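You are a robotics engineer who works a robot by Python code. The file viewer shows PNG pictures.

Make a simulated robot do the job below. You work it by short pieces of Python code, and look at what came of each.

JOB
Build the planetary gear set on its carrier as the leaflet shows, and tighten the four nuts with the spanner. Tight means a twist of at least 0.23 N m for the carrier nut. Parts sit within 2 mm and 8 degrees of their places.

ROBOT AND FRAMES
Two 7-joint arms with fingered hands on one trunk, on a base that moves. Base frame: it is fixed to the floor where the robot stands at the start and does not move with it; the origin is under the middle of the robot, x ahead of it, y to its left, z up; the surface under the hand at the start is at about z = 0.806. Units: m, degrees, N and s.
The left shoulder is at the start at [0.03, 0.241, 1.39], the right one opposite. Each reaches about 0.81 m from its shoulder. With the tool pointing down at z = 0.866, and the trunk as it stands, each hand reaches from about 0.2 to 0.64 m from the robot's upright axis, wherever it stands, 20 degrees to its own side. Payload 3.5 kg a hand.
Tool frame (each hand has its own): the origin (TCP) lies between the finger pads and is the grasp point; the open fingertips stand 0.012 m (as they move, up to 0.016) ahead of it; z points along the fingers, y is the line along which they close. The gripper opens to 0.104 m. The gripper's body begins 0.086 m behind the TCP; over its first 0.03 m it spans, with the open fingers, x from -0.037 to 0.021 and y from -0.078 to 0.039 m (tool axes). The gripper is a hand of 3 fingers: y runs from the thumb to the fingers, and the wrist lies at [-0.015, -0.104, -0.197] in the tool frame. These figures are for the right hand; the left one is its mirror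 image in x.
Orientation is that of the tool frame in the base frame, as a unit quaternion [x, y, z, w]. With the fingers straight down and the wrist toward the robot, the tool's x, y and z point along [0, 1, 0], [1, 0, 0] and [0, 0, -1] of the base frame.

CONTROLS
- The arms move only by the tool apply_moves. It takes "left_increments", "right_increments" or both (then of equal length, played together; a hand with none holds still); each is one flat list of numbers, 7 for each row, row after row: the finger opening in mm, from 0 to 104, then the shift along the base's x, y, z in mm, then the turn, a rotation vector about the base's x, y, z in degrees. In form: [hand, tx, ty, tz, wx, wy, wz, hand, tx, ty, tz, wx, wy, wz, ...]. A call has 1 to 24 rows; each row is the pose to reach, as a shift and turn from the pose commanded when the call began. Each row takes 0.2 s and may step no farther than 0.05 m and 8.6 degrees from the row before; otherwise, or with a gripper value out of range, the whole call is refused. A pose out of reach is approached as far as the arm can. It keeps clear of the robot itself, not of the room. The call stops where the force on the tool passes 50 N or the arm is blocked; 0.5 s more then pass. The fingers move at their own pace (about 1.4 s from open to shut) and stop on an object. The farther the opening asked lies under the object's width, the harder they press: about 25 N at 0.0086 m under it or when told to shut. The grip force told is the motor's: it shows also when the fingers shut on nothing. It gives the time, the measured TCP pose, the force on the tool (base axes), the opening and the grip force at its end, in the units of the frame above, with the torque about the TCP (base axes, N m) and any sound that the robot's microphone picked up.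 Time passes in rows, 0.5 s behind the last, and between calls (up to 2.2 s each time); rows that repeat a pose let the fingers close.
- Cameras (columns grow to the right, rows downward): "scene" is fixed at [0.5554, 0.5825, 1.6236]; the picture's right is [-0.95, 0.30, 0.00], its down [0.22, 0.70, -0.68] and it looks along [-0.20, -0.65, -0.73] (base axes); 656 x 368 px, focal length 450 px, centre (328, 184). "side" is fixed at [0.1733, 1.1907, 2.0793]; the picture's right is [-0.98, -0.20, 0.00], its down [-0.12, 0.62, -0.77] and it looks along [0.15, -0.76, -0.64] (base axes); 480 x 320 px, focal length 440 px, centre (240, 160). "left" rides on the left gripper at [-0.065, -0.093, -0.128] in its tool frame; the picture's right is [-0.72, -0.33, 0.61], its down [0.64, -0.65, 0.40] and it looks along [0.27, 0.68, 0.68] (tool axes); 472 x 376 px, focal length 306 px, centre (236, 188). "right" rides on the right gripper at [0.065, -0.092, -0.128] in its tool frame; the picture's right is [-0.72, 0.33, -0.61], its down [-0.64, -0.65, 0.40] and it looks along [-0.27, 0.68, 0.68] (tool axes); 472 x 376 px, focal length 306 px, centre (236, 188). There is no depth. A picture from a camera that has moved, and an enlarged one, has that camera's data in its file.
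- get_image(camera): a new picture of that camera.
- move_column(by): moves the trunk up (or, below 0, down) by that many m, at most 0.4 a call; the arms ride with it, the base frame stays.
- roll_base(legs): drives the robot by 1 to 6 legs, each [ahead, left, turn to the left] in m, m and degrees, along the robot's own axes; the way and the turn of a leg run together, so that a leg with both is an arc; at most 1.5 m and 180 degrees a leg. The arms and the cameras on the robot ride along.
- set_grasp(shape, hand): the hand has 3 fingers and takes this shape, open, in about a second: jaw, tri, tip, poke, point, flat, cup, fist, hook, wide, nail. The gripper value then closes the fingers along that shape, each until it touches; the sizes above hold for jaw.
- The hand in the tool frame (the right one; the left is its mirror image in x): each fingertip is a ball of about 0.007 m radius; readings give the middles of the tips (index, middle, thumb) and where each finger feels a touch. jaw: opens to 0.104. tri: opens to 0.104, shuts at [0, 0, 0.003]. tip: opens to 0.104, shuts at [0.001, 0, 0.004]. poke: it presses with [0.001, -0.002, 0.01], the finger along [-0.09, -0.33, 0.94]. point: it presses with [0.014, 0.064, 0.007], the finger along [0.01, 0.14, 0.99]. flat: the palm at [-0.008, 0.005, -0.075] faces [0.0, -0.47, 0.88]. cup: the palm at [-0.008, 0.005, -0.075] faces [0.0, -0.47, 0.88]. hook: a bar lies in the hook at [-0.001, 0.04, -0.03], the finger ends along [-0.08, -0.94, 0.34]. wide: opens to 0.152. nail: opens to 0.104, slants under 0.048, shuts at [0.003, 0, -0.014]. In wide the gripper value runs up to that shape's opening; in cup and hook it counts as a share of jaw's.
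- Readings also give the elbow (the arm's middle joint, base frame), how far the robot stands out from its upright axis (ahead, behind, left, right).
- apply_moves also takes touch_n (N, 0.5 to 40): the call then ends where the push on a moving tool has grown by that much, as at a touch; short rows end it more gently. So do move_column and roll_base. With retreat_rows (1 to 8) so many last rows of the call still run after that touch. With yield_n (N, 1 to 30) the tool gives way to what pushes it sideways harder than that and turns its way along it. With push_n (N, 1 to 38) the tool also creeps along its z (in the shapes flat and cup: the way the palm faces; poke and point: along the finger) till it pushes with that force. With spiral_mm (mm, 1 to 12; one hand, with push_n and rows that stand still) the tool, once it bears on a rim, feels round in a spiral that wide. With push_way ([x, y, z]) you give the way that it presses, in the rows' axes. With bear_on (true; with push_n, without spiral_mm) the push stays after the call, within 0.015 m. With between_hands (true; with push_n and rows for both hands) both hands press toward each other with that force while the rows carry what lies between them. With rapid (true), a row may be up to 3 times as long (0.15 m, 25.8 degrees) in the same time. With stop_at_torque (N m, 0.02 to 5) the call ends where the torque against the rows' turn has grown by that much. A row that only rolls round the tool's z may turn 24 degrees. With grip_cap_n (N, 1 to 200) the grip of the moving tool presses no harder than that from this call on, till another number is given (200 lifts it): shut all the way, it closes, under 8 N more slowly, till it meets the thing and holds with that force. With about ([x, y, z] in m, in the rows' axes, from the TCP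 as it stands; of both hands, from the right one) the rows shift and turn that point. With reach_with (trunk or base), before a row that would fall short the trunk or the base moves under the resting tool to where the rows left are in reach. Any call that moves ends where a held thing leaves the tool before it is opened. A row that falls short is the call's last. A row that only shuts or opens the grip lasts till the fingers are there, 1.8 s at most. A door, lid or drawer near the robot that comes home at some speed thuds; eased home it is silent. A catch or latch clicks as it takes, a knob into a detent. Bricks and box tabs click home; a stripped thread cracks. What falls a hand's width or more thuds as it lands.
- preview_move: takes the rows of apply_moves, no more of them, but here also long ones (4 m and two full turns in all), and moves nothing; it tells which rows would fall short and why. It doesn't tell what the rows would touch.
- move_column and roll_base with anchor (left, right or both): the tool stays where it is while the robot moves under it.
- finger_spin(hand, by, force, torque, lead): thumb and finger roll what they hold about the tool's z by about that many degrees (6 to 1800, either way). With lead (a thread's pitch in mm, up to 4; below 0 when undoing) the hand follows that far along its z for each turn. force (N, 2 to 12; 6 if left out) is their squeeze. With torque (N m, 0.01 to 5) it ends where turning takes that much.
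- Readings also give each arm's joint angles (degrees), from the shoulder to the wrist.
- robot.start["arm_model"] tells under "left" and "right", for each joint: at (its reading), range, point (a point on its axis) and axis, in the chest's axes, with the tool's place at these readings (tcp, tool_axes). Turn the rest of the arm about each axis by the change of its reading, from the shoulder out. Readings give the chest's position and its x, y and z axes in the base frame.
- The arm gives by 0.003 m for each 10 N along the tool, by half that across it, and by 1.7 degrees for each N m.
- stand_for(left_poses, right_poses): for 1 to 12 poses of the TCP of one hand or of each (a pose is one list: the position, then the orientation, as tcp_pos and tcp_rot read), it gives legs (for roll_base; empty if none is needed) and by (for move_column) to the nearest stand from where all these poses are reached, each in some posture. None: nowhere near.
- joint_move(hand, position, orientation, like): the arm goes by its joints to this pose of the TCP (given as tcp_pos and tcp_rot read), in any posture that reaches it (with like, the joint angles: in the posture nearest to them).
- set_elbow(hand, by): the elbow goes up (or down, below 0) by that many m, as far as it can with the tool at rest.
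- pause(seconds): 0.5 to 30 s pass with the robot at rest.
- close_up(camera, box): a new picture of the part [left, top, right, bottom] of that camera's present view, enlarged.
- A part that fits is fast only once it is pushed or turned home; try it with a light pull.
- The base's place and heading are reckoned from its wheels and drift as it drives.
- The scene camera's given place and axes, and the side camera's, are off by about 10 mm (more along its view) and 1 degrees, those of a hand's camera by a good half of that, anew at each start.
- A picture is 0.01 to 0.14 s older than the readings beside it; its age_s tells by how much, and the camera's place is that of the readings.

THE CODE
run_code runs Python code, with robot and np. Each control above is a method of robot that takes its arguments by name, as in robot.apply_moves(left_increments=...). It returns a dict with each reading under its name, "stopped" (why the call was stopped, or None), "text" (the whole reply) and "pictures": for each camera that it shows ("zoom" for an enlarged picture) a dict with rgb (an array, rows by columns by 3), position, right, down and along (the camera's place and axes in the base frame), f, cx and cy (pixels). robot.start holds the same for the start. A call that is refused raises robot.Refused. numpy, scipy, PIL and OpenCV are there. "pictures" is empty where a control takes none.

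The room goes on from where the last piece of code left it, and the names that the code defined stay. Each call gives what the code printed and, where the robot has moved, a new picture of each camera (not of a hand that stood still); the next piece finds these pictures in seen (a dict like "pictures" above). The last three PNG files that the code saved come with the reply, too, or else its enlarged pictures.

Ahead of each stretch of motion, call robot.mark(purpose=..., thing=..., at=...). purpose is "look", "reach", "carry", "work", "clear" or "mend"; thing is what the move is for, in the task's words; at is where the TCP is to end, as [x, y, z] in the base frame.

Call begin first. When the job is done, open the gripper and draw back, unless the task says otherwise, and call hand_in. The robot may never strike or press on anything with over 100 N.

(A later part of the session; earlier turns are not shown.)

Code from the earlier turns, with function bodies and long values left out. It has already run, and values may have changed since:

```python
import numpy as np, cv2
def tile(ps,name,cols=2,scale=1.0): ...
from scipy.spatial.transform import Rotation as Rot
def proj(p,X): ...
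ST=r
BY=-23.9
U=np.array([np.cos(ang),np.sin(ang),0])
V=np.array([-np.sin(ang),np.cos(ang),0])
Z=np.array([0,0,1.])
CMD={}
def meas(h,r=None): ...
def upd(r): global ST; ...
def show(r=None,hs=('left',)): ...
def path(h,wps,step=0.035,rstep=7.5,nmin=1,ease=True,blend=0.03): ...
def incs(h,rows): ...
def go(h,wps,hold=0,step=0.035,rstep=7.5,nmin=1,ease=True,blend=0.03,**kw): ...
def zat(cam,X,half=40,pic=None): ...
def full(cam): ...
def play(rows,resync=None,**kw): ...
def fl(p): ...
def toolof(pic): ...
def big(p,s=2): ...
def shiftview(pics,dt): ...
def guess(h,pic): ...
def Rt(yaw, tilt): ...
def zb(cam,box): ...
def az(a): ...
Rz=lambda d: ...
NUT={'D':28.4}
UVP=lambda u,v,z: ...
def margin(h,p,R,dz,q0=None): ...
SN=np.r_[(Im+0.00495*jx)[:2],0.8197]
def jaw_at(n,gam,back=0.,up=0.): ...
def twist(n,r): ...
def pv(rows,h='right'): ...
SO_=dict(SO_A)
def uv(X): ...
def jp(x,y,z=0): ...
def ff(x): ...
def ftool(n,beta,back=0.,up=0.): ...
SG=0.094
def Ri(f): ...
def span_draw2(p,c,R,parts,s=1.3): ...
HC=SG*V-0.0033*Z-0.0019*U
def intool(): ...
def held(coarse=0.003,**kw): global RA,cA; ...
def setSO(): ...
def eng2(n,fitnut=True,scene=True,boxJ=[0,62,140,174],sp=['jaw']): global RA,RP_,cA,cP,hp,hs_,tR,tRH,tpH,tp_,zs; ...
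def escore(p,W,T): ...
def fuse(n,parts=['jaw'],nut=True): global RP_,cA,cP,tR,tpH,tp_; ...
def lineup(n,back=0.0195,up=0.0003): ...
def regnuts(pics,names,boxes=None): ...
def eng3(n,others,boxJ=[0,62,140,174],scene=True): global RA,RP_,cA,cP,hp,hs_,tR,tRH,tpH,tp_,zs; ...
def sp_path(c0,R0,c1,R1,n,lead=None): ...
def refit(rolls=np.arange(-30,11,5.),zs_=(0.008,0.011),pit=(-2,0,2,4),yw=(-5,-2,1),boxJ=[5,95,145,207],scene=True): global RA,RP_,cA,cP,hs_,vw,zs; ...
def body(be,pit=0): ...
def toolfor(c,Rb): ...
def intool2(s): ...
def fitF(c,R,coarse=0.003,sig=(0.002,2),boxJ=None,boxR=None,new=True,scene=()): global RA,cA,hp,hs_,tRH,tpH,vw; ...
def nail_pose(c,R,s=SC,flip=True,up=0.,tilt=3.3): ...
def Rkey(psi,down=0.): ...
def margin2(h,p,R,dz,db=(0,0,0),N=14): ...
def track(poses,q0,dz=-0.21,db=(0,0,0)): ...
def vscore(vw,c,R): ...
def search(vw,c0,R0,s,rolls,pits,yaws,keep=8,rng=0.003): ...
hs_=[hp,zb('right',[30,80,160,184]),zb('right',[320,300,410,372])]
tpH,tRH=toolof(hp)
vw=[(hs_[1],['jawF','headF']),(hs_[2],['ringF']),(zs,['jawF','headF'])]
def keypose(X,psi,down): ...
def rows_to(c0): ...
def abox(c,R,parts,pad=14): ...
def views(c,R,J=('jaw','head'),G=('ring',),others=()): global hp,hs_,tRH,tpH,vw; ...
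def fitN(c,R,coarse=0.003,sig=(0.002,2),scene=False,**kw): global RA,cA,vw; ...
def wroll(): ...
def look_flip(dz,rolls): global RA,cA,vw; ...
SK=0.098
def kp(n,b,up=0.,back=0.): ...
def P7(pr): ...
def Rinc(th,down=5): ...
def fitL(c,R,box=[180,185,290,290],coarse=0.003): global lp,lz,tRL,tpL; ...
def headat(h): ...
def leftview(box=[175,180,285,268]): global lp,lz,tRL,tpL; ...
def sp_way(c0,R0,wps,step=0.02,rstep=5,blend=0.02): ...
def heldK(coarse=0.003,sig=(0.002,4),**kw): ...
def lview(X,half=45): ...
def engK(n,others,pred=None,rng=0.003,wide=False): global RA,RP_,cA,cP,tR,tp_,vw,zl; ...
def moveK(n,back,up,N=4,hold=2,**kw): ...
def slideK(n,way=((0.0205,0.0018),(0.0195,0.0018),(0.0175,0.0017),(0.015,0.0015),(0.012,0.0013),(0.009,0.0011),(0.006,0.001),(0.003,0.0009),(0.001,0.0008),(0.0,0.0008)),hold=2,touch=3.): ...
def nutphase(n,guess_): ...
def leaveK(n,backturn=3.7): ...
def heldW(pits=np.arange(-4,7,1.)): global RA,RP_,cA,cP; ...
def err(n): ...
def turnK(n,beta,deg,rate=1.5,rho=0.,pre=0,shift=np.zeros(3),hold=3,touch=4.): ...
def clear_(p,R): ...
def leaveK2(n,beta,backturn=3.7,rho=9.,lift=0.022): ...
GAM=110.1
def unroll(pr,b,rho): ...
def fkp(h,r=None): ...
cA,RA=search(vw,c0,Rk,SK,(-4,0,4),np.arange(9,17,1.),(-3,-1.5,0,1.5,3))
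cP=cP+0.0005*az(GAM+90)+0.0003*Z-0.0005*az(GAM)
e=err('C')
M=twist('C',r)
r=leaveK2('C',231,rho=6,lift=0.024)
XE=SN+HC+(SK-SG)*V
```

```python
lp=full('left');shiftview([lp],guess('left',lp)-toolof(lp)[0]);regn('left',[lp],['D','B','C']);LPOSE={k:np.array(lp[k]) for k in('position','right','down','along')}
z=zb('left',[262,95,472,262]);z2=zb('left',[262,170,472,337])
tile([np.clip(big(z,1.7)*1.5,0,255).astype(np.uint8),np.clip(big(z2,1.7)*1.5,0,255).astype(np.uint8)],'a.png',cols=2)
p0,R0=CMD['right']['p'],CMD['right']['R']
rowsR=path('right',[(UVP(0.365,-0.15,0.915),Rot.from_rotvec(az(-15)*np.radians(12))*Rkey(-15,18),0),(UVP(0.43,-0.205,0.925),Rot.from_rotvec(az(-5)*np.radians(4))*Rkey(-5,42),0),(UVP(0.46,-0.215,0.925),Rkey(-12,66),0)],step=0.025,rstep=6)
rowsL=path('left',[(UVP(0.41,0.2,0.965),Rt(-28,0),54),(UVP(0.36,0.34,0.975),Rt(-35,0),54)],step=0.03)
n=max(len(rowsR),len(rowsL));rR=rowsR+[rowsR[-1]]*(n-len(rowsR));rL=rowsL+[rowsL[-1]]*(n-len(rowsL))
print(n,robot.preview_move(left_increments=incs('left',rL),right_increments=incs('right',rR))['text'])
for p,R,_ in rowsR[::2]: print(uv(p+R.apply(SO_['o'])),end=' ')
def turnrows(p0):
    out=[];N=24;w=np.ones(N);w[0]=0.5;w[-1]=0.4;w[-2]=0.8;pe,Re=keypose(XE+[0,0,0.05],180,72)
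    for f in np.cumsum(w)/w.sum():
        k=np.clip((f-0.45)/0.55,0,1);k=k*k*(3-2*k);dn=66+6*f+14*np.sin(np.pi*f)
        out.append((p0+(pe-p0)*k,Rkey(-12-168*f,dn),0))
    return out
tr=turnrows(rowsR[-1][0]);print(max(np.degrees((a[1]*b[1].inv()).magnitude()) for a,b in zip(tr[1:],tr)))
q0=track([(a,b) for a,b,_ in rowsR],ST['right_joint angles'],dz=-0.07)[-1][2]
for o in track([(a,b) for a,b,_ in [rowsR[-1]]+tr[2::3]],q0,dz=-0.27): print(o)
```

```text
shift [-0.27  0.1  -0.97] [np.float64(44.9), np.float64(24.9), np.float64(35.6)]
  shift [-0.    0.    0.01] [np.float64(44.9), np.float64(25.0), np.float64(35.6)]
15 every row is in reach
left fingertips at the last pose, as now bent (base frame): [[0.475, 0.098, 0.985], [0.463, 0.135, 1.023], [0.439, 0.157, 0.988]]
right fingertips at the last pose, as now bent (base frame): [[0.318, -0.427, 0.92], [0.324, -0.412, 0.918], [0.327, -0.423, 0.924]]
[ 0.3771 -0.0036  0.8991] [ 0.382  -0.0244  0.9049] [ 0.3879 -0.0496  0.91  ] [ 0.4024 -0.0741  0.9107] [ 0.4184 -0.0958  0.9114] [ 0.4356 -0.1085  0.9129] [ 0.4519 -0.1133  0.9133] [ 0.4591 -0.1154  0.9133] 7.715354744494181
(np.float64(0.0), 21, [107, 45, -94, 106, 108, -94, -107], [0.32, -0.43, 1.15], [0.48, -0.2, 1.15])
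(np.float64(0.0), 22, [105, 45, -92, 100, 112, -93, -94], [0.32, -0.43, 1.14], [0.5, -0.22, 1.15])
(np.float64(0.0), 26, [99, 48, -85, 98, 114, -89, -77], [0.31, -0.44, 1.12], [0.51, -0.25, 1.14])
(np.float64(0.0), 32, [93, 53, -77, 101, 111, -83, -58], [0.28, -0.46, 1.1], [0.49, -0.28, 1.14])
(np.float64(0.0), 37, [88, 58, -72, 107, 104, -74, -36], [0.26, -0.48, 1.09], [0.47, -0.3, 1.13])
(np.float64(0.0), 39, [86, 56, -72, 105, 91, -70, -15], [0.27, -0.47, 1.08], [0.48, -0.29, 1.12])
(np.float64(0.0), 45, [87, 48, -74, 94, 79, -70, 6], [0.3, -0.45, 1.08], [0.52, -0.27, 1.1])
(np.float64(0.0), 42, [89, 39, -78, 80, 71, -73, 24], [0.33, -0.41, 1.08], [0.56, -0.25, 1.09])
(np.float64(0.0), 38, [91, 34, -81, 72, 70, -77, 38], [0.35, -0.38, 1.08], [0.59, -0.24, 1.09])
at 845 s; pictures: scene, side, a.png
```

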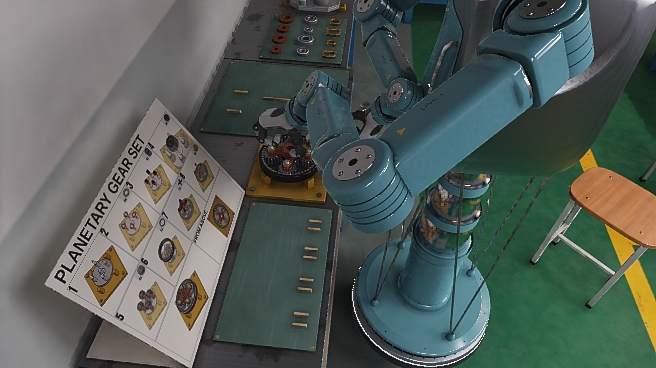

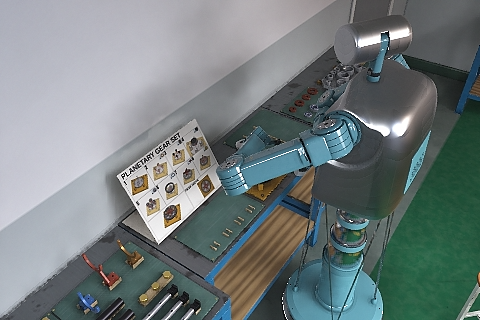

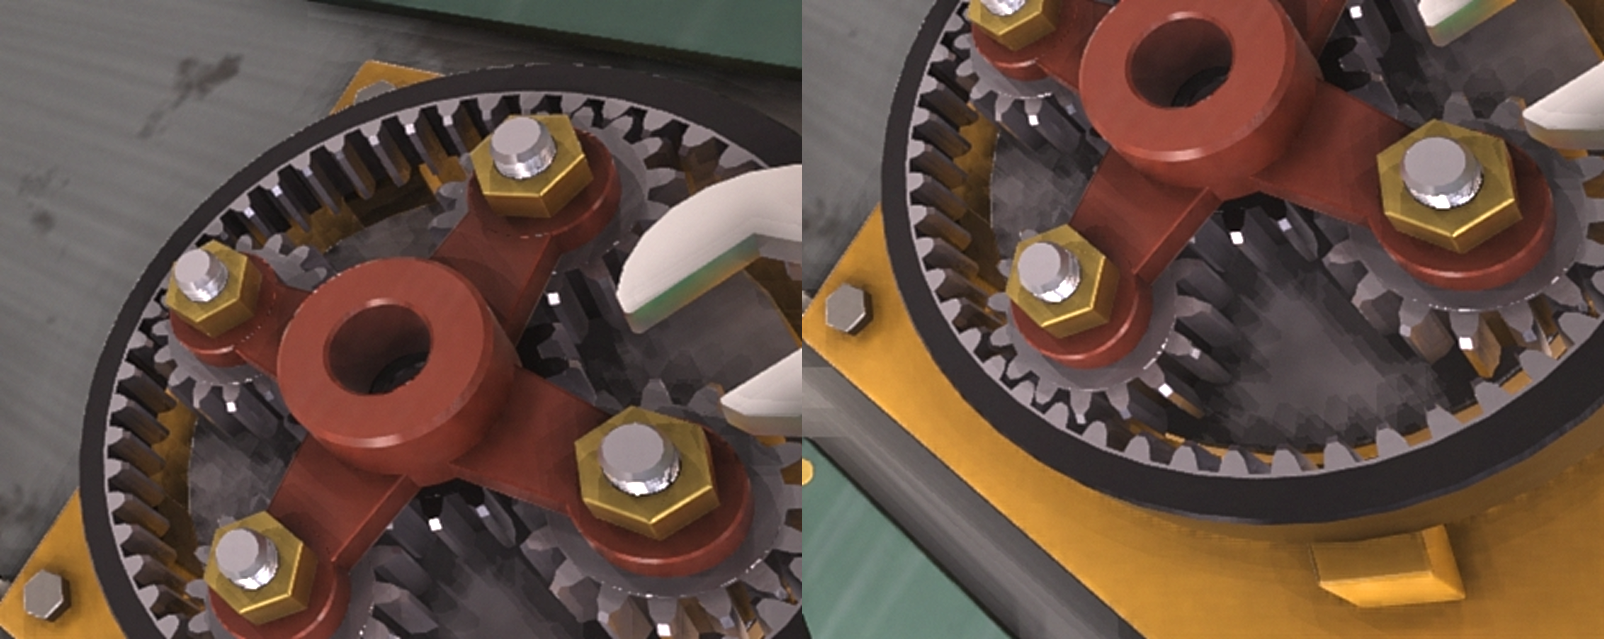

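```python
NUT['A']=20.;a=nutphase('A',20.)
robot.mark(purpose='carry',thing='spanner back to its blocks',at=fl(keypose(XE+[0,0,0.006],180,72)[0]))
r=play({'left':rL,'right':rR});show(r,('right',))
if not r['stopped']:
    r=upd(robot.move_column(by=-0.19,anchor='both'))
    for h in('left','right'): CMD[h].update(p=meas(h)[0],R=meas(h)[1])
    show(r,('right','left'))
    heldW(np.arange(-14,3,2.));setSO();CMD['right'].update(p=tpH.copy(),R=tRH)
    tr=turnrows(tpH.copy());print(pv(tr))
```

```text
nut A phase 21.5 score 3.37
t 848.7 stopped: None
  right [ 0.3238 -0.4205  0.9255] tilt/yaw [ 10.25  21.77 170.  ] cmd-meas mm [ 0.4 -0.9 -0.5] F [-0.2, 0.0, -1.6] T [-0.01, -0.01, 0.0] open 0.0 grip 9.9
   tips [[0.0093, 0.0041, 0.0046], [-0.0087, 0.0081, 0.0043], [-0.0012, -0.0034, 0.0018]] q [86.8, 32.7, -113.8, 83.6, 100.0, -68.5, -120.7]
   | right_touch: [[0.0092, 0.0024, 0.003], [-0.0086, 0.0061, 0.0039], [-0.0002, -0.0008, 0.003]]
   | left joints allow a turn about the tool's z of: [0.0, 0.0]
   | right joints allow a turn about the tool's z of: [80.0, -120.0]
t 852.2 stopped: None
  right [ 0.3236 -0.4209  0.9258] tilt/yaw [ 10.34  21.86 169.92] cmd-meas mm [0. 0. 0.] F [-0.8, -0.4, -1.4] T [-0.01, 0.0, 0.0] open 0.0 grip 9.5
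   tips [[0.0084, 0.0023, 0.004], [-0.0087, 0.0081, 0.0043], [-0.0012, -0.0034, 0.0018]] q [115.8, 44.5, -105.3, 107.6, 110.9, -86.1, -108.1]
  left [0.458  0.1273 0.9775] tilt/yaw [ -0.18   0.15 -34.67] cmd-meas mm [0. 0. 0.] F [-0.4, 0.4, -0.6] T [0.04, 0.01, 0.03] open 0.0542 grip 0.0
   tips [[-0.0004, 0.0344, -0.0096], [0.0094, -0.0043, -0.047], [0.0, -0.0351, -0.0113]] q [95.5, 105.9, -74.4, 138.1, 100.0, -58.7, -2.1]
   | right_touch: [[0.0088, 0.0024, 0.0023], [-0.008, 0.0063, 0.0039], [-0.0003, -0.0005, 0.0031]]
score 6.24
in tool [array([-96. ,  26. ,   8.3]), array([-0.9,  3. ,  2.4]), array([ 84.5, -17.6,  -2.8])] roll -75.06
every row is in reach
right fingertips at the last pose, as now bent (base frame): [[0.478, -0.486, 0.864], [0.475, -0.504, 0.863], [0.469, -0.493, 0.868]]
at 852 s; pictures: scene, right, left, side, b.png, a.png
```

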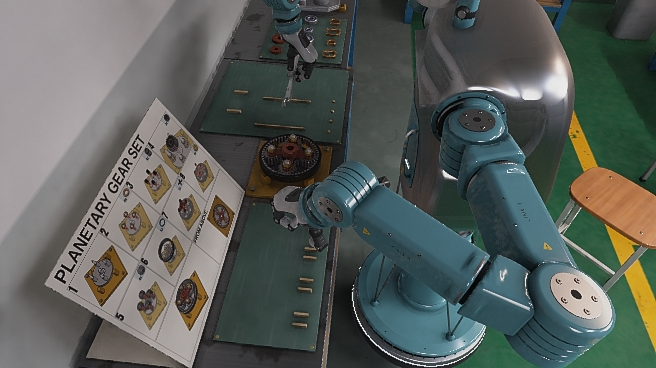

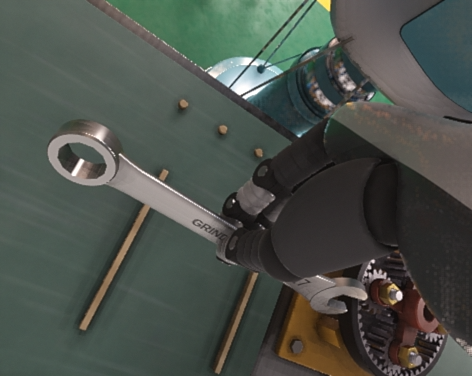

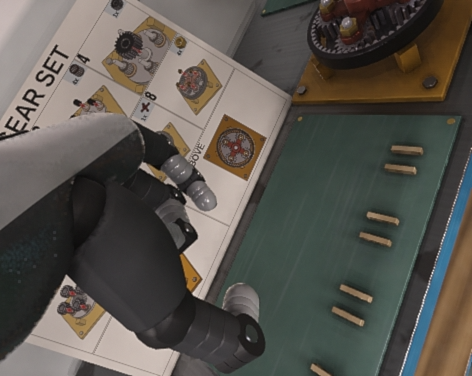

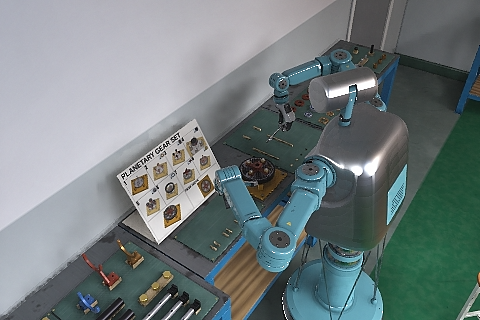

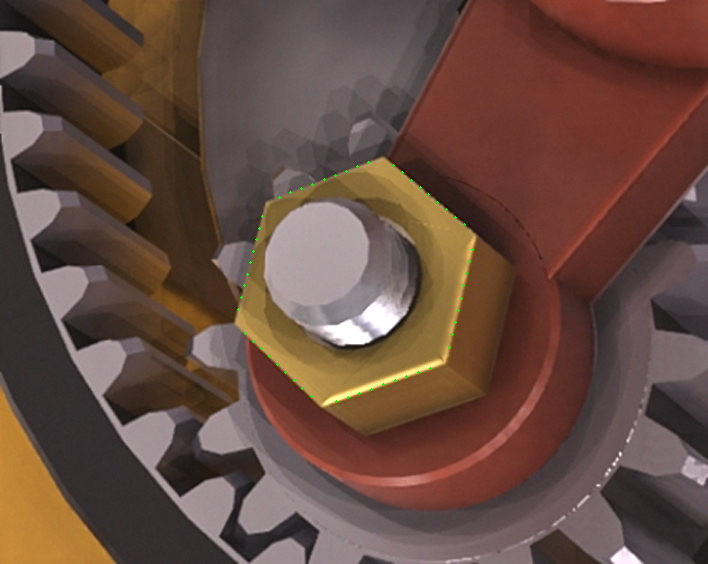

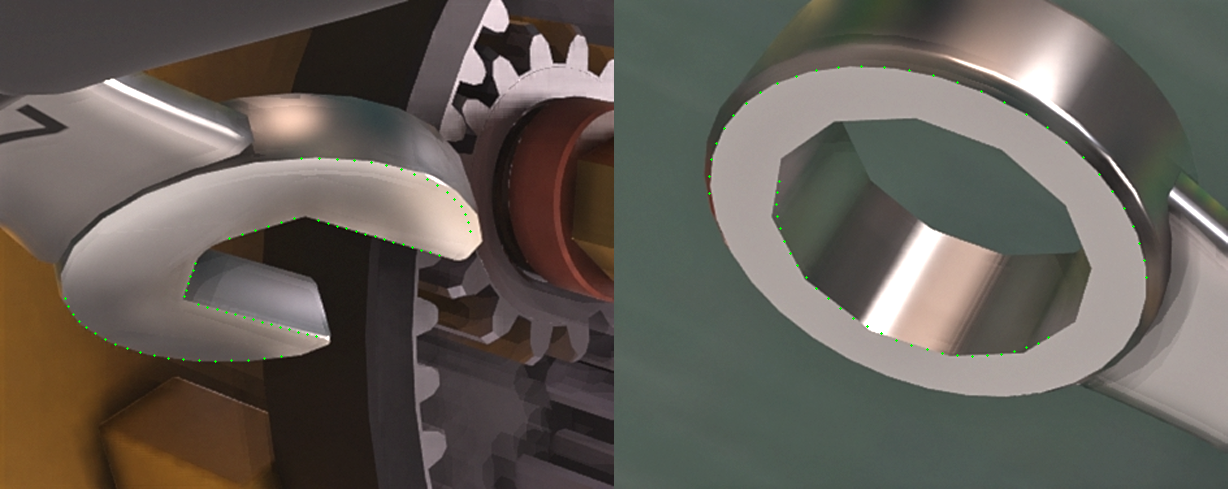

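```python
import inspect
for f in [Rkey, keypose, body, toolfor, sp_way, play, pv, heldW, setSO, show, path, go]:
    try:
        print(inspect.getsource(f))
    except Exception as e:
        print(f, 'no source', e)
print(CMD['right'])
print(SO_)
print(len(tr), np.array(tr).shape)
print(np.round(np.array(tr),1))
print(HC,SG,SK,XE,SN)
```

```text
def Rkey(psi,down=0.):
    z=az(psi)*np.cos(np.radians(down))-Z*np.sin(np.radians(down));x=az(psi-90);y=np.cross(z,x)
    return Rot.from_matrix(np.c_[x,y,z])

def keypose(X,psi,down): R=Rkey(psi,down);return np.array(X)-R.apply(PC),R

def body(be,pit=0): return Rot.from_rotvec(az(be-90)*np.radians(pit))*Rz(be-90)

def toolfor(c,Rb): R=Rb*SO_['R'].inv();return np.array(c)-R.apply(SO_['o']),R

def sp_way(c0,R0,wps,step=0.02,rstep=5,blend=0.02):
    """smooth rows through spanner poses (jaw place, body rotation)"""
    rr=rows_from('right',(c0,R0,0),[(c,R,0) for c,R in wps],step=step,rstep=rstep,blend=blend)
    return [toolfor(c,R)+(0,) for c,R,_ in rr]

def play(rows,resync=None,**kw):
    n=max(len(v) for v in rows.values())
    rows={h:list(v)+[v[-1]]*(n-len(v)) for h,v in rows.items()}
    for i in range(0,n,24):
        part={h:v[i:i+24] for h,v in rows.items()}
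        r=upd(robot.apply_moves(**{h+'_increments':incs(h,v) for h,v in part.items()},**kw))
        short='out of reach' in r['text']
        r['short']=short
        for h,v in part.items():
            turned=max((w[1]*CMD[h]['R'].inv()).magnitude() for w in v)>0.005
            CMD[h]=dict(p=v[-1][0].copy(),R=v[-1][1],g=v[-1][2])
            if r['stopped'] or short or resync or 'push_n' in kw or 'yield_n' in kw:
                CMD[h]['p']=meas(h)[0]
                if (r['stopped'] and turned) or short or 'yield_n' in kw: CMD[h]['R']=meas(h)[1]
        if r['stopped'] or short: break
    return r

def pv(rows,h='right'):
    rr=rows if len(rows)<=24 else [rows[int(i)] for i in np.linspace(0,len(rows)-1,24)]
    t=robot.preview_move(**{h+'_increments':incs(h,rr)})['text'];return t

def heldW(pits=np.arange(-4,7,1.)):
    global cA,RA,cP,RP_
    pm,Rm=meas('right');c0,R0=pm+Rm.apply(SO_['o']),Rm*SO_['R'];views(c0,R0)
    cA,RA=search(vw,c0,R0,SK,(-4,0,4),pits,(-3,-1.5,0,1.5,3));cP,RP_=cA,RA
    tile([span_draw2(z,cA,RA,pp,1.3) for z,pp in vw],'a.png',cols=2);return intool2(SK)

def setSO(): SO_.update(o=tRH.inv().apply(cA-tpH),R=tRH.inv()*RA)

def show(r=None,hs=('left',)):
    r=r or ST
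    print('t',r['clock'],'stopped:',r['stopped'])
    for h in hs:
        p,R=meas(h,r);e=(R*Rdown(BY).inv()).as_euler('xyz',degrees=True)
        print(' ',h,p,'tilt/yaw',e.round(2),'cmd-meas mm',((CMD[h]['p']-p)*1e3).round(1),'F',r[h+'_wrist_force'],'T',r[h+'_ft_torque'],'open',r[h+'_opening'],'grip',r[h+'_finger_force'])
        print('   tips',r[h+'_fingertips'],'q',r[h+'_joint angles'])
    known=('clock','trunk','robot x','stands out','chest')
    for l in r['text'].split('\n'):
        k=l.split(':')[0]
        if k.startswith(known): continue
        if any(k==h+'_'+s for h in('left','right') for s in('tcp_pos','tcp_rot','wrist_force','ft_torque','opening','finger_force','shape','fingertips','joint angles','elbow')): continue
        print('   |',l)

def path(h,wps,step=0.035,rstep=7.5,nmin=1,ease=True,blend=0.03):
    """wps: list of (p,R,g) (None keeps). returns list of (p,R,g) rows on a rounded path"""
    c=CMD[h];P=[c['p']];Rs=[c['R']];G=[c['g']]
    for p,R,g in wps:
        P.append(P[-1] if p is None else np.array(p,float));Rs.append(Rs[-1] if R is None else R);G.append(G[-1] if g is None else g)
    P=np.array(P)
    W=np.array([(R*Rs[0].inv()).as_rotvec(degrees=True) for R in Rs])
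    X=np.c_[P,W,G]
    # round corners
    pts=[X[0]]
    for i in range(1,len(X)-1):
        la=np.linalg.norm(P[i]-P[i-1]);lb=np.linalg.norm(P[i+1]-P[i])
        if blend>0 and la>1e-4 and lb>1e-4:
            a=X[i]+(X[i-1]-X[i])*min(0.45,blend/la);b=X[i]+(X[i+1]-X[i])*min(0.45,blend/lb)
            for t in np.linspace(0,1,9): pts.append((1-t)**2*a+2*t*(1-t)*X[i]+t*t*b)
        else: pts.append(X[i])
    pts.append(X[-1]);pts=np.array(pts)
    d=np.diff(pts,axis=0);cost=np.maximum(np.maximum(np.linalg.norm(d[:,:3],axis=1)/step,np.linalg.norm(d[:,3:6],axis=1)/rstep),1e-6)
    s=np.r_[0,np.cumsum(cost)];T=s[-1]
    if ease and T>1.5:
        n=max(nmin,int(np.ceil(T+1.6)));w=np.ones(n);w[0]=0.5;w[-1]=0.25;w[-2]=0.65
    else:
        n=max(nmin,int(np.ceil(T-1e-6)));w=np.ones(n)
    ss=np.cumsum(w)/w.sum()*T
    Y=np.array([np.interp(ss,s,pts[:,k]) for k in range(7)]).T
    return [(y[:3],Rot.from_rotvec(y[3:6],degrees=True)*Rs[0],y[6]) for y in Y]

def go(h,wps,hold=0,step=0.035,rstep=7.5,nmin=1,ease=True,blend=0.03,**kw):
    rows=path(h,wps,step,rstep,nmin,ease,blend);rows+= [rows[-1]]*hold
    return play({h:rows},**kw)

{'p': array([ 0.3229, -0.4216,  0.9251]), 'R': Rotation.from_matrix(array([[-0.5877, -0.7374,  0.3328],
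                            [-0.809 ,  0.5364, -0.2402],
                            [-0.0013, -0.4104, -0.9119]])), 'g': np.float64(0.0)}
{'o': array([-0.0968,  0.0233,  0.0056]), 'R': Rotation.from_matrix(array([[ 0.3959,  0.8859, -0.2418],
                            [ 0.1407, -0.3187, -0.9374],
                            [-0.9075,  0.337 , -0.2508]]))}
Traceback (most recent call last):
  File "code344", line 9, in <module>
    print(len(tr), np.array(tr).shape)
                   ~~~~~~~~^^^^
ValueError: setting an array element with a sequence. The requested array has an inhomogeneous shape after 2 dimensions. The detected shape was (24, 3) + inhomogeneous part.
at 852 s; pictures: none, as the robot has not moved
```

```python
for p,R,g in tr[::3]+[tr[-1]]:
    c=p+R.apply(SO_['o']);Rb=R*SO_['R']
    print(np.round(p,3),np.round(uv(p),3),'jaw',np.round(uv(c),3),round(c[2],3),'body axes',np.round(Rb.as_matrix().T,2).tolist())
print(HC,SG,SK,XE,SN)
print(U,V,BY)
print(ST['text'])
```

```text
[ 0.323 -0.422  0.925] [ 0.459 -0.216  0.925] jaw [ 0.466 -0.117  0.911] 0.911 body axes [[-0.62, 0.0, 0.78], [-0.24, -0.95, -0.19], [0.74, -0.3, 0.6]]
[ 0.323 -0.422  0.925] [ 0.459 -0.216  0.925] jaw [ 0.502 -0.126  0.913] 0.913 body axes [[-0.53, 0.16, 0.83], [-0.59, -0.77, -0.23], [0.6, -0.61, 0.51]]
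[ 0.323 -0.422  0.925] [ 0.459 -0.216  0.925] jaw [ 0.532 -0.148  0.915] 0.915 body axes [[-0.43, 0.27, 0.86], [-0.84, -0.47, -0.27], [0.33, -0.84, 0.43]]
[ 0.323 -0.422  0.925] [ 0.459 -0.216  0.925] jaw [ 0.552 -0.181  0.916] 0.916 body axes [[-0.31, 0.36, 0.88], [-0.95, -0.1, -0.29], [-0.02, -0.93, 0.38]]
[ 0.336 -0.428  0.92 ] [ 0.474 -0.216  0.92 ] jaw [ 0.573 -0.219  0.912] 0.912 body axes [[-0.16, 0.44, 0.88], [-0.92, 0.27, -0.3], [-0.37, -0.86, 0.36]]
[ 0.38  -0.45   0.903] [ 0.523 -0.218  0.904] jaw [ 0.614 -0.258  0.895] 0.895 body axes [[0.04, 0.48, 0.88], [-0.75, 0.59, -0.29], [-0.66, -0.65, 0.38]]
[ 0.432 -0.475  0.884] [ 0.581 -0.22   0.884] jaw [ 0.649 -0.292  0.874] 0.874 body axes [[0.27, 0.43, 0.86], [-0.49, 0.83, -0.27], [-0.83, -0.35, 0.43]]
[ 0.468 -0.492  0.871] [ 0.62  -0.222  0.871] jaw [ 0.656 -0.314  0.859] 0.859 body axes [[0.47, 0.28, 0.83], [-0.16, 0.96, -0.24], [-0.87, -0.02, 0.5]]
[ 0.472 -0.494  0.869] [ 0.624 -0.222  0.869] jaw [ 0.645 -0.319  0.857] 0.857 body axes [[0.54, 0.19, 0.82], [-0.01, 0.97, -0.22], [-0.84, 0.11, 0.53]]
[ 0.0363  0.0867 -0.0033] 0.094 0.098 [ 0.4704 -0.4937  0.8164] [ 0.4324 -0.5841  0.8197]
[ 0.9143 -0.4051  0.    ] [0.4051 0.9143 0.    ] -23.9
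clock: 852.2
left_tcp_pos: [0.458, 0.1273, 0.9775]
left_tcp_rot: [0.963, 0.271, -0.002, 0.0]
left_wrist_force: [-0.4, 0.4, -0.6]
left_ft_torque: [0.04, 0.01, 0.03]
left_opening: 0.0542
left_finger_force: 0.0
left_shape: nail
left_fingertips: [[-0.0004, 0.0344, -0.0096], [0.0094, -0.0043, -0.047], [0.0, -0.0351, -0.0113]]
left_joint angles: [95.5, 105.9, -74.4, 138.1, 100.0, -58.7, -2.1]
left_elbow: [0.2446, 0.4365, 1.1423]
right_tcp_pos: [0.3236, -0.4209, 0.9258]
right_tcp_rot: [-0.444, 0.871, -0.186, 0.094]
right_wrist_force: [-0.8, -0.4, -1.4]
right_ft_torque: [-0.01, 0.0, 0.0]
right_opening: 0.0
right_finger_force: 9.5
right_shape: tri
right_fingertips: [[0.0084, 0.0023, 0.004], [-0.0087, 0.0081, 0.0043], [-0.0012, -0.0034, 0.0018]]
right_touch: [[0.0088, 0.0024, 0.0023], [-0.008, 0.0063, 0.0039], [-0.0003, -0.0005, 0.0031]]
right_joint angles: [115.8, 44.5, -105.3, 107.6, 110.9, -86.1, -108.1]
right_elbow: [0.1066, -0.5631, 1.182]
trunk travel left (down, up): [-0.225, 0.529]
robot x, y, heading: [-0.0093, -0.0385, -23.9]
stands out: [0.532, 0.24, 0.605, 0.501]
chest position: [0.055, -0.067, 1.1325]
chest axes: [[0.8965, -0.3987, -0.1934], [0.4064, 0.9137, 0.0], [0.1767, -0.0786, 0.9811]]
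at 852 s; pictures: none, as the robot has not moved
```

```python
from PIL import Image
a=robot.get_image(camera='scene')['pictures']['scene'];b=robot.get_image(camera='right')['pictures']['right']
Image.fromarray(a['rgb']).resize((1312,736),Image.LANCZOS).save('s.png');Image.fromarray(b['rgb']).resize((944,752),Image.LANCZOS).save('r.png')
```

```text
at 852 s; pictures: s.png, r.png
```

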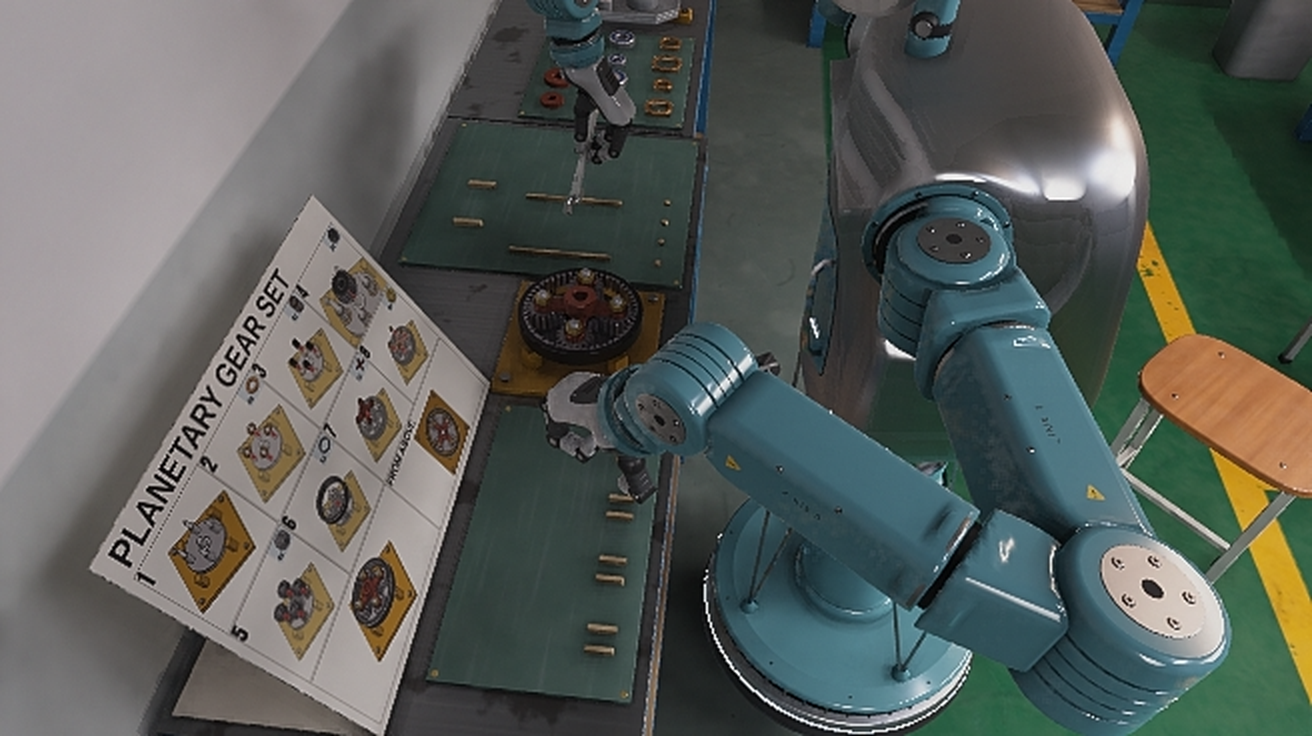

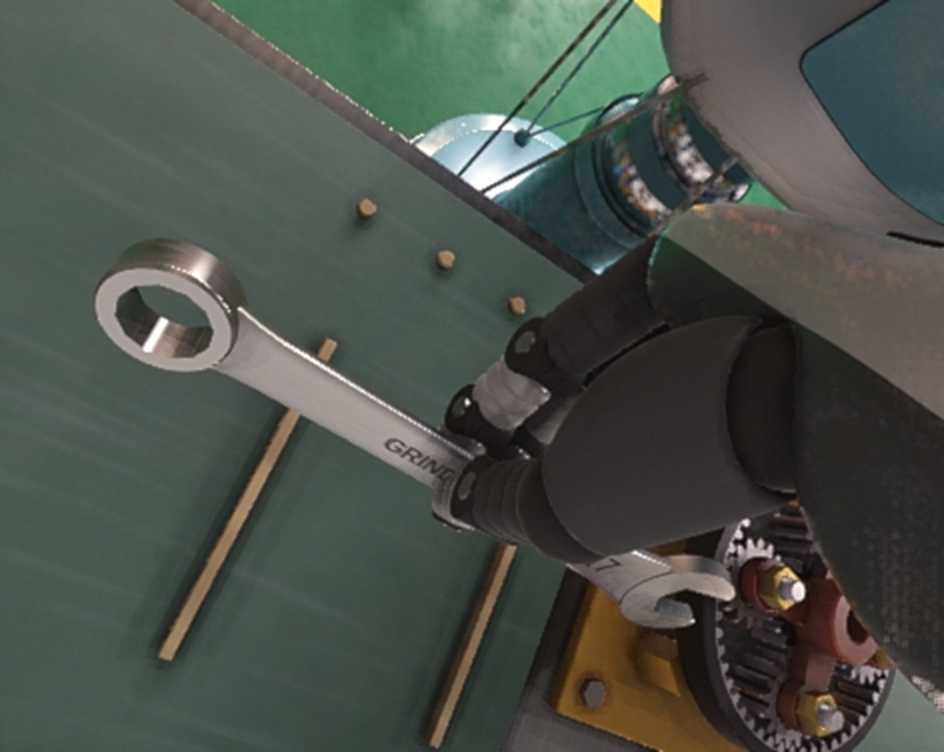

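```python
def laypose(X,tilt,yaw=0):
    Rb=Rz(yaw)*Rot.from_rotvec(-V*np.radians(tilt))
    c=np.array(X)-Rb.apply(HC+(SK-SG)*V)
    return c,Rb
for tilt in (50,55,60):
    c,Rb=laypose(UVP(0.621,-0.222,0.822) if True else None,tilt)
    p,R=toolfor(c,Rb)
    print(tilt,'normal',np.round([Rb.apply(Z)@U,Rb.apply(Z)@V,Rb.apply(Z)[2]],2),'tcp',np.round(uv(p),4),'tool axes uvz',np.round([[a@U,a@V,a[2]] for a in R.as_matrix().T],2).tolist())
    print('   jaw',np.round(uv(c),4))
    print(pv([(p+[0,0,0.05],R,0),(p,R,0)]))
```

```text
50 normal [-0.77 -0.    0.64] tcp [ 0.6196 -0.2203  0.8253] tool axes uvz [[0.19, 0.97, -0.15], [0.88, -0.23, -0.41], [-0.43, -0.06, -0.9]]
   jaw [ 0.6197 -0.32    0.8256]
every row is in reach
right fingertips at the last pose, as now bent (base frame): [[0.474, -0.485, 0.819], [0.468, -0.501, 0.82], [0.465, -0.489, 0.825]]
55 normal [-0.82 -0.    0.57] tcp [ 0.6193 -0.2203  0.8251] tool axes uvz [[0.2, 0.97, -0.14], [0.92, -0.23, -0.33], [-0.35, -0.06, -0.94]]
   jaw [ 0.6194 -0.32    0.8254]
every row is in reach
right fingertips at the last pose, as now bent (base frame): [[0.474, -0.485, 0.819], [0.468, -0.501, 0.82], [0.465, -0.489, 0.824]]
60 normal [-0.87  0.    0.5 ] tcp [ 0.619  -0.2203  0.825 ] tool axes uvz [[0.21, 0.97, -0.12], [0.94, -0.23, -0.25], [-0.27, -0.06, -0.96]]
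   jaw [ 0.6191 -0.32    0.8253]
every row is in reach
right fingertips at the last pose, as now bent (base frame): [[0.475, -0.485, 0.819], [0.469, -0.501, 0.82], [0.465, -0.489, 0.824]]
at 852 s; pictures: scene, side
```

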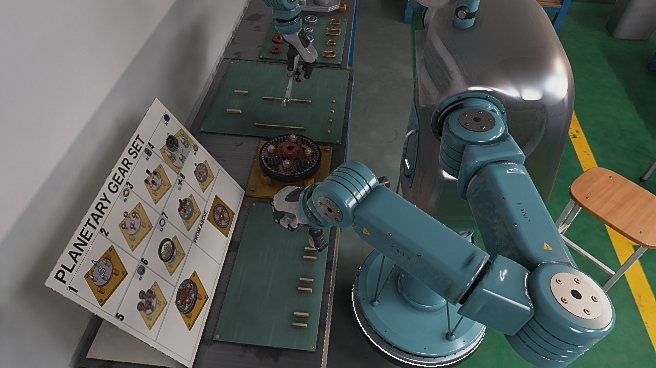

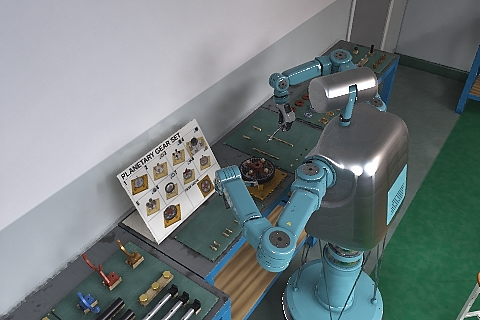

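```python
c,Rb=laypose(UVP(0.621,-0.222,0.822),53)
pL,RL=toolfor(c,Rb)
def turnrows2(N=24,bump=12):
    p0=CMD['right']['p'];R0=CMD['right']['R']
    w=np.ones(N);w[0]=0.55;w[-1]=0.45;w[-2]=0.85;pe=pL+[0,0,0.04]
    c0=(Rkey(-12,66).inv()*R0).as_rotvec();c1=(Rkey(-192,68).inv()*RL).as_rotvec()
    print(np.degrees(c0).round(1),np.degrees(c1).round(1))
    out=[]
    for f in np.cumsum(w)/w.sum():
        k=np.clip((f-0.45)/0.55,0,1);k=k*k*(3-2*k);dn=66+2*f+bump*np.sin(np.pi*f)
        out.append((p0+(pe-p0)*k,Rkey(-12-180*f,dn)*Rot.from_rotvec(c0*(1-f)+c1*f),0))
    return out
tr=turnrows2()
Rs=[CMD['right']['R']]+[r[1] for r in tr]
print(np.round([np.degrees((b*a.inv()).magnitude()) for a,b in zip(Rs,Rs[1:])],1))
print(pv(tr))
for p,R,g in tr[::3]+[tr[-1]]:
    cj=p+R.apply(SO_['o']);Rb_=R*SO_['R'];cr=cj+Rb_.apply(0.186*V);cam=p+R.apply([0.065,-0.092,-0.128])
    print(np.round(uv(p),3),'jaw',np.round(uv(cj),3),'ring',np.round(uv(cr),3),'cam',np.round(uv(cam),3))
```

```text
[ 0.2 -0.   0.1] [-0.8 -7.9  2.4]
[4.4 8.  8.  8.  8.  8.  8.  8.  8.  7.9 7.9 7.9 7.9 7.9 7.9 7.9 8.  8.  8.  8.  8.  8.  6.8 3.6]
every row is in reach
right fingertips at the last pose, as now bent (base frame): [[0.474, -0.485, 0.859], [0.468, -0.501, 0.86], [0.465, -0.489, 0.864]]
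[ 0.459 -0.216  0.925] jaw [ 0.468 -0.117  0.911] ring [ 0.451 -0.301  0.938] cam [ 0.473 -0.288  1.079]
[ 0.459 -0.216  0.925] jaw [ 0.506 -0.128  0.915] ring [ 0.418 -0.291  0.935] cam [ 0.451 -0.299  1.074]
[ 0.459 -0.216  0.925] jaw [ 0.537 -0.154  0.918] ring [ 0.392 -0.269  0.932] cam [ 0.421 -0.3    1.069]
[ 0.459 -0.216  0.925] jaw [ 0.555 -0.19   0.921] ring [ 0.376 -0.238  0.929] cam [ 0.388 -0.284  1.064]
[ 0.473 -0.216  0.92 ] jaw [ 0.571 -0.231  0.918] ring [ 0.388 -0.203  0.922] cam [ 0.378 -0.25   1.057]
[ 0.52  -0.217  0.902] jaw [ 0.604 -0.271  0.902] ring [ 0.447 -0.171  0.904] cam [ 0.419 -0.206  1.04 ]
[ 0.576 -0.219  0.881] jaw [ 0.632 -0.302  0.881] ring [ 0.528 -0.147  0.882] cam [ 0.494 -0.164  1.02 ]
[ 0.615 -0.22   0.867] jaw [ 0.632 -0.318  0.867] ring [ 0.599 -0.135  0.867] cam [ 0.572 -0.134  1.008]
[ 0.619 -0.22   0.865] jaw [ 0.62  -0.32   0.866] ring [ 0.62  -0.134  0.866] cam [ 0.598 -0.128  1.007]
at 852 s; pictures: scene, side
```

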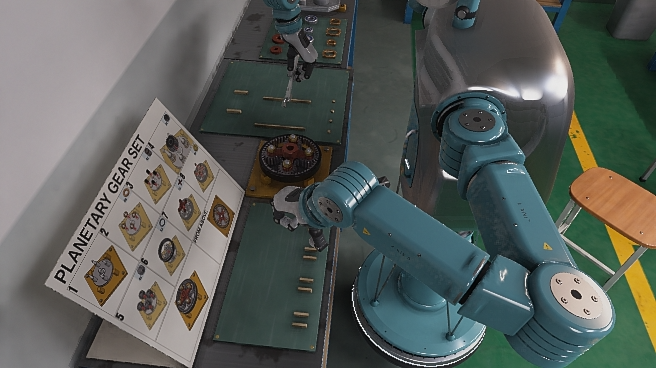

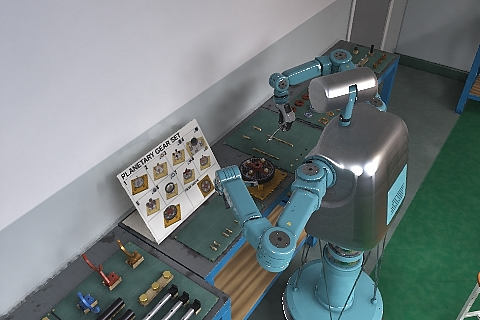

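```python
robot.mark(purpose='carry',thing='spanner',at=[float(x) for x in np.round(pL,4)])
r=play({'right':tr});show(r,('right',))
try:
    heldW()
    print('jaw',np.round(uv(cA),4),'ring',np.round(uv(cA+RA.apply(0.186*V)),4),'grip',np.round(uv(cA+RA.apply(HC+(SK-SG)*V)),4),'normal',np.round([RA.apply(Z)@U,RA.apply(Z)@V,RA.apply(Z)[2]],2))
except Exception as e: print('fit failed',e)
```

```text
t 857.6 stopped: None
  right [ 0.4691 -0.4891  0.8658] tilt/yaw [  0.64  22.3  -12.69] cmd-meas mm [-1.4 -1.7 -0.6] F [0.6, 0.0, -1.3] T [0.04, -0.02, 0.0] open 0.0 grip 9.6
   tips [[0.0083, 0.0026, 0.0044], [-0.008, 0.0073, 0.0038], [-0.0013, -0.0042, 0.0025]] q [111.2, 25.4, -116.8, 69.8, 87.9, -69.3, 55.9]
   | right_touch: [[0.0079, 0.0019, 0.0031], [-0.0086, 0.0058, 0.0045], [-0.0006, -0.0015, 0.0032]]
   | right joints allow a turn about the tool's z of: [60.0, -70.0]
score 3.96
in tool [array([-95.1,  30.1,   9.5]), array([-0.3,  6. ,  4. ]), array([ 84.9, -15.6,  -1. ])] roll -75.4
jaw [ 0.6232 -0.3184  0.8632] ring [ 0.6205 -0.1324  0.8634] grip [ 0.6233 -0.2204  0.8598] normal [-0.81 -0.01  0.59]
at 858 s; pictures: scene, right, side, a.png
```

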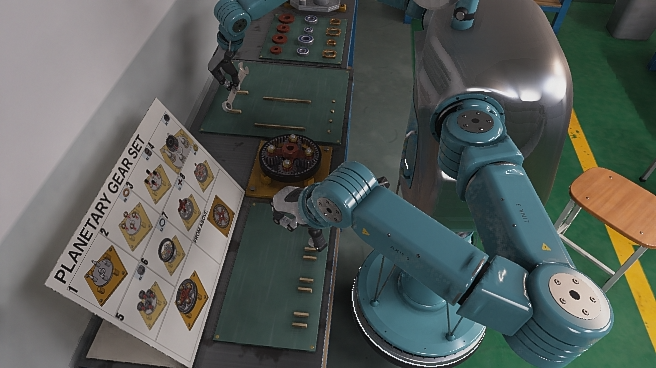

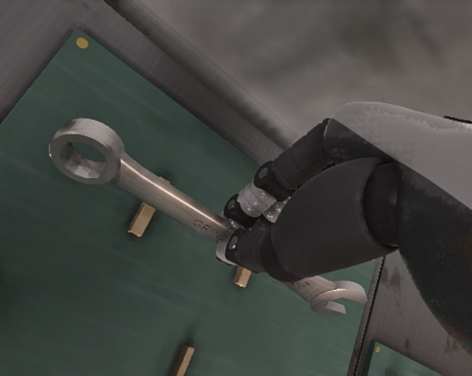

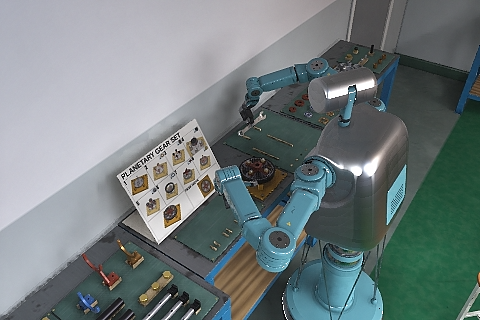

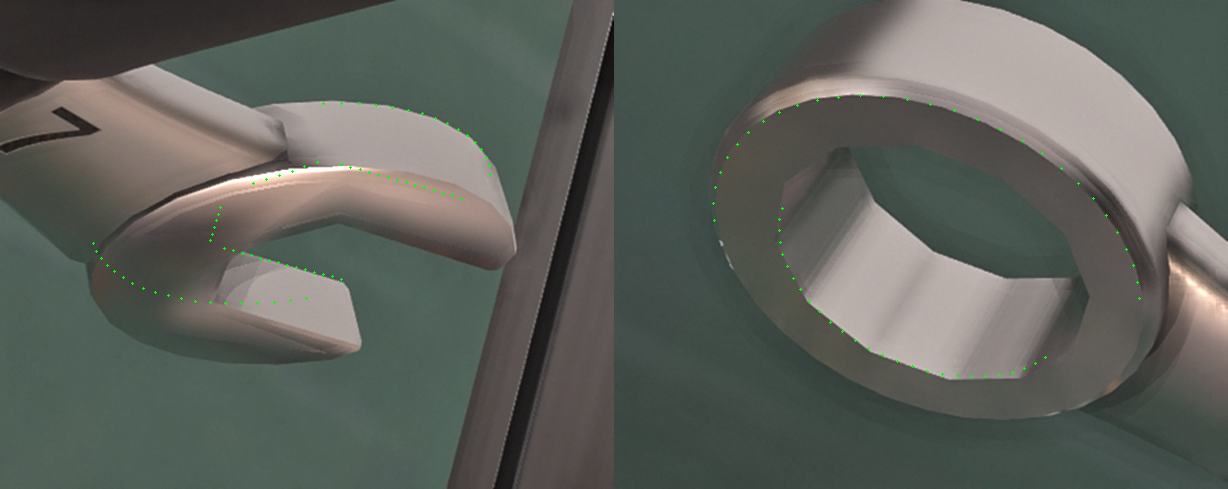

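```python
best=None
c0,R0=cA.copy(),RA
for dy in(-6,-3,0,3,6):
    for dp in(-6,-3,0,3):
        g=c0+R0.apply(HC+(SK-SG)*V)
        Rn=Rz(dy)*Rot.from_rotvec(U*np.radians(dp))*R0
        cn=g-Rn.apply(HC+(SK-SG)*V)
        pj=proj(hs_[1],cn)[0]
print(np.round(proj(hs_[1],cA),1))
z=zat('scene',UVP(0.622,-0.222,0.84),45)
Image.fromarray(z['rgb']).save('s.png')
```

```text
[[226.5 182.2]]
at 858 s; pictures: s.png
```

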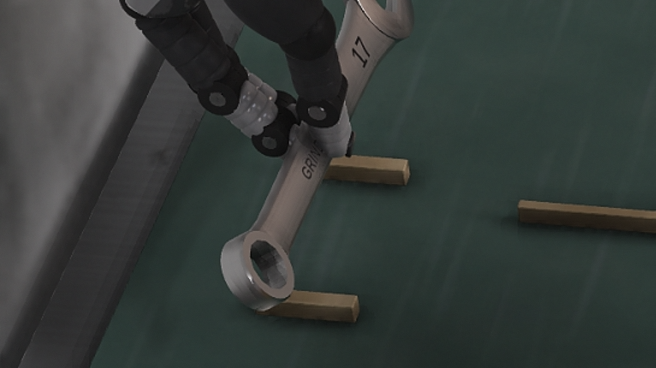

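```python
c1,R1=search(vw,cA,RA,SK,(-8,-4,0,4,8),np.arange(-5,6,1.),(-4.5,-3,-1.5,0,1.5,3,4.5),keep=14,rng=0.004)
tile([span_draw2(z,c1,R1,pp,1.3) for z,pp in vw],'a.png',cols=2)
print('jaw',np.round(uv(c1),4),'ring',np.round(uv(c1+R1.apply(0.186*V)),4),'grip',np.round(uv(c1+R1.apply(HC+(SK-SG)*V)),4),'normal',np.round([R1.apply(Z)@U,R1.apply(Z)@V,R1.apply(Z)[2]],2))
z=zat('scene',UVP(0.622,-0.232,0.85),55)
try:
    Image.fromarray(np.asarray(span_draw2(z,c1,R1,['jaw','head','ring'],2))).save('s.png')
except Exception as e: print(e)
```

```text
score 3.96
jaw [ 0.6232 -0.3184  0.8632] ring [ 0.6205 -0.1324  0.8634] grip [ 0.6233 -0.2204  0.8598] normal [-0.81 -0.01  0.59]
at 858 s; pictures: a.png, s.png
```

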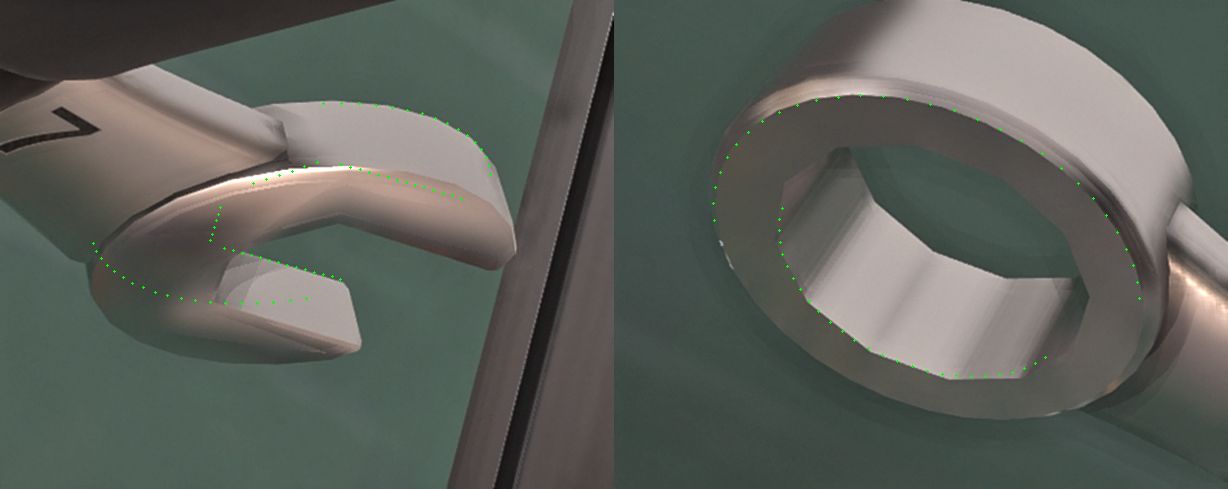

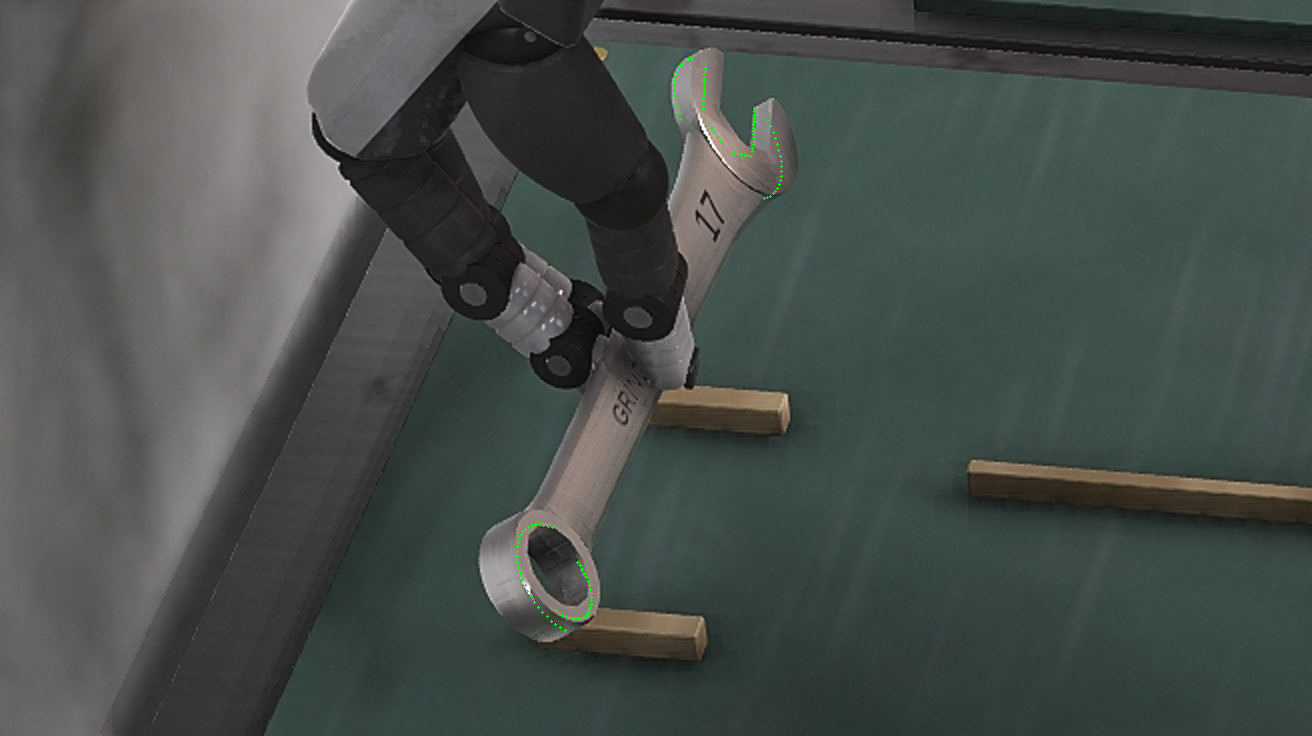

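```python
p0=CMD['right']['p'].copy();R0=CMD['right']['R']
dz=[5,10,15,20,25,29,32,34.5,36.5,38,39.5,41,42]
rows=[(p0+[0,0,-d*1e-3]-U*0.002*min(1,d/25),R0,0) for d in dz]
r=play({'right':rows},touch_n=2.5);show(r,('right',))
z=zat('scene',UVP(0.622,-0.232,0.82),55);Image.fromarray(big(z,2)).save('s.png')
```

```text
t 860.4 stopped: None
  right [ 0.4682 -0.4896  0.8233] tilt/yaw [  0.89  22.2  -12.64] cmd-meas mm [-2.3 -0.4 -0.1] F [0.3, -0.6, -0.4] T [0.03, 0.0, -0.02] open 0.0 grip 9.9
   tips [[0.0083, 0.0026, 0.0044], [-0.008, 0.0073, 0.0038], [-0.0013, -0.0042, 0.0025]] q [106.8, 24.4, -118.5, 68.1, 86.0, -65.0, 57.3]
   | right_touch: [[0.0081, 0.0015, 0.0033], [-0.008, 0.006, 0.0035], [0.0006, -0.002, 0.0031]]
   | right joints allow a turn about the tool's z of: [50.0, -70.0]
at 860 s; pictures: scene, right, side, s.png
```

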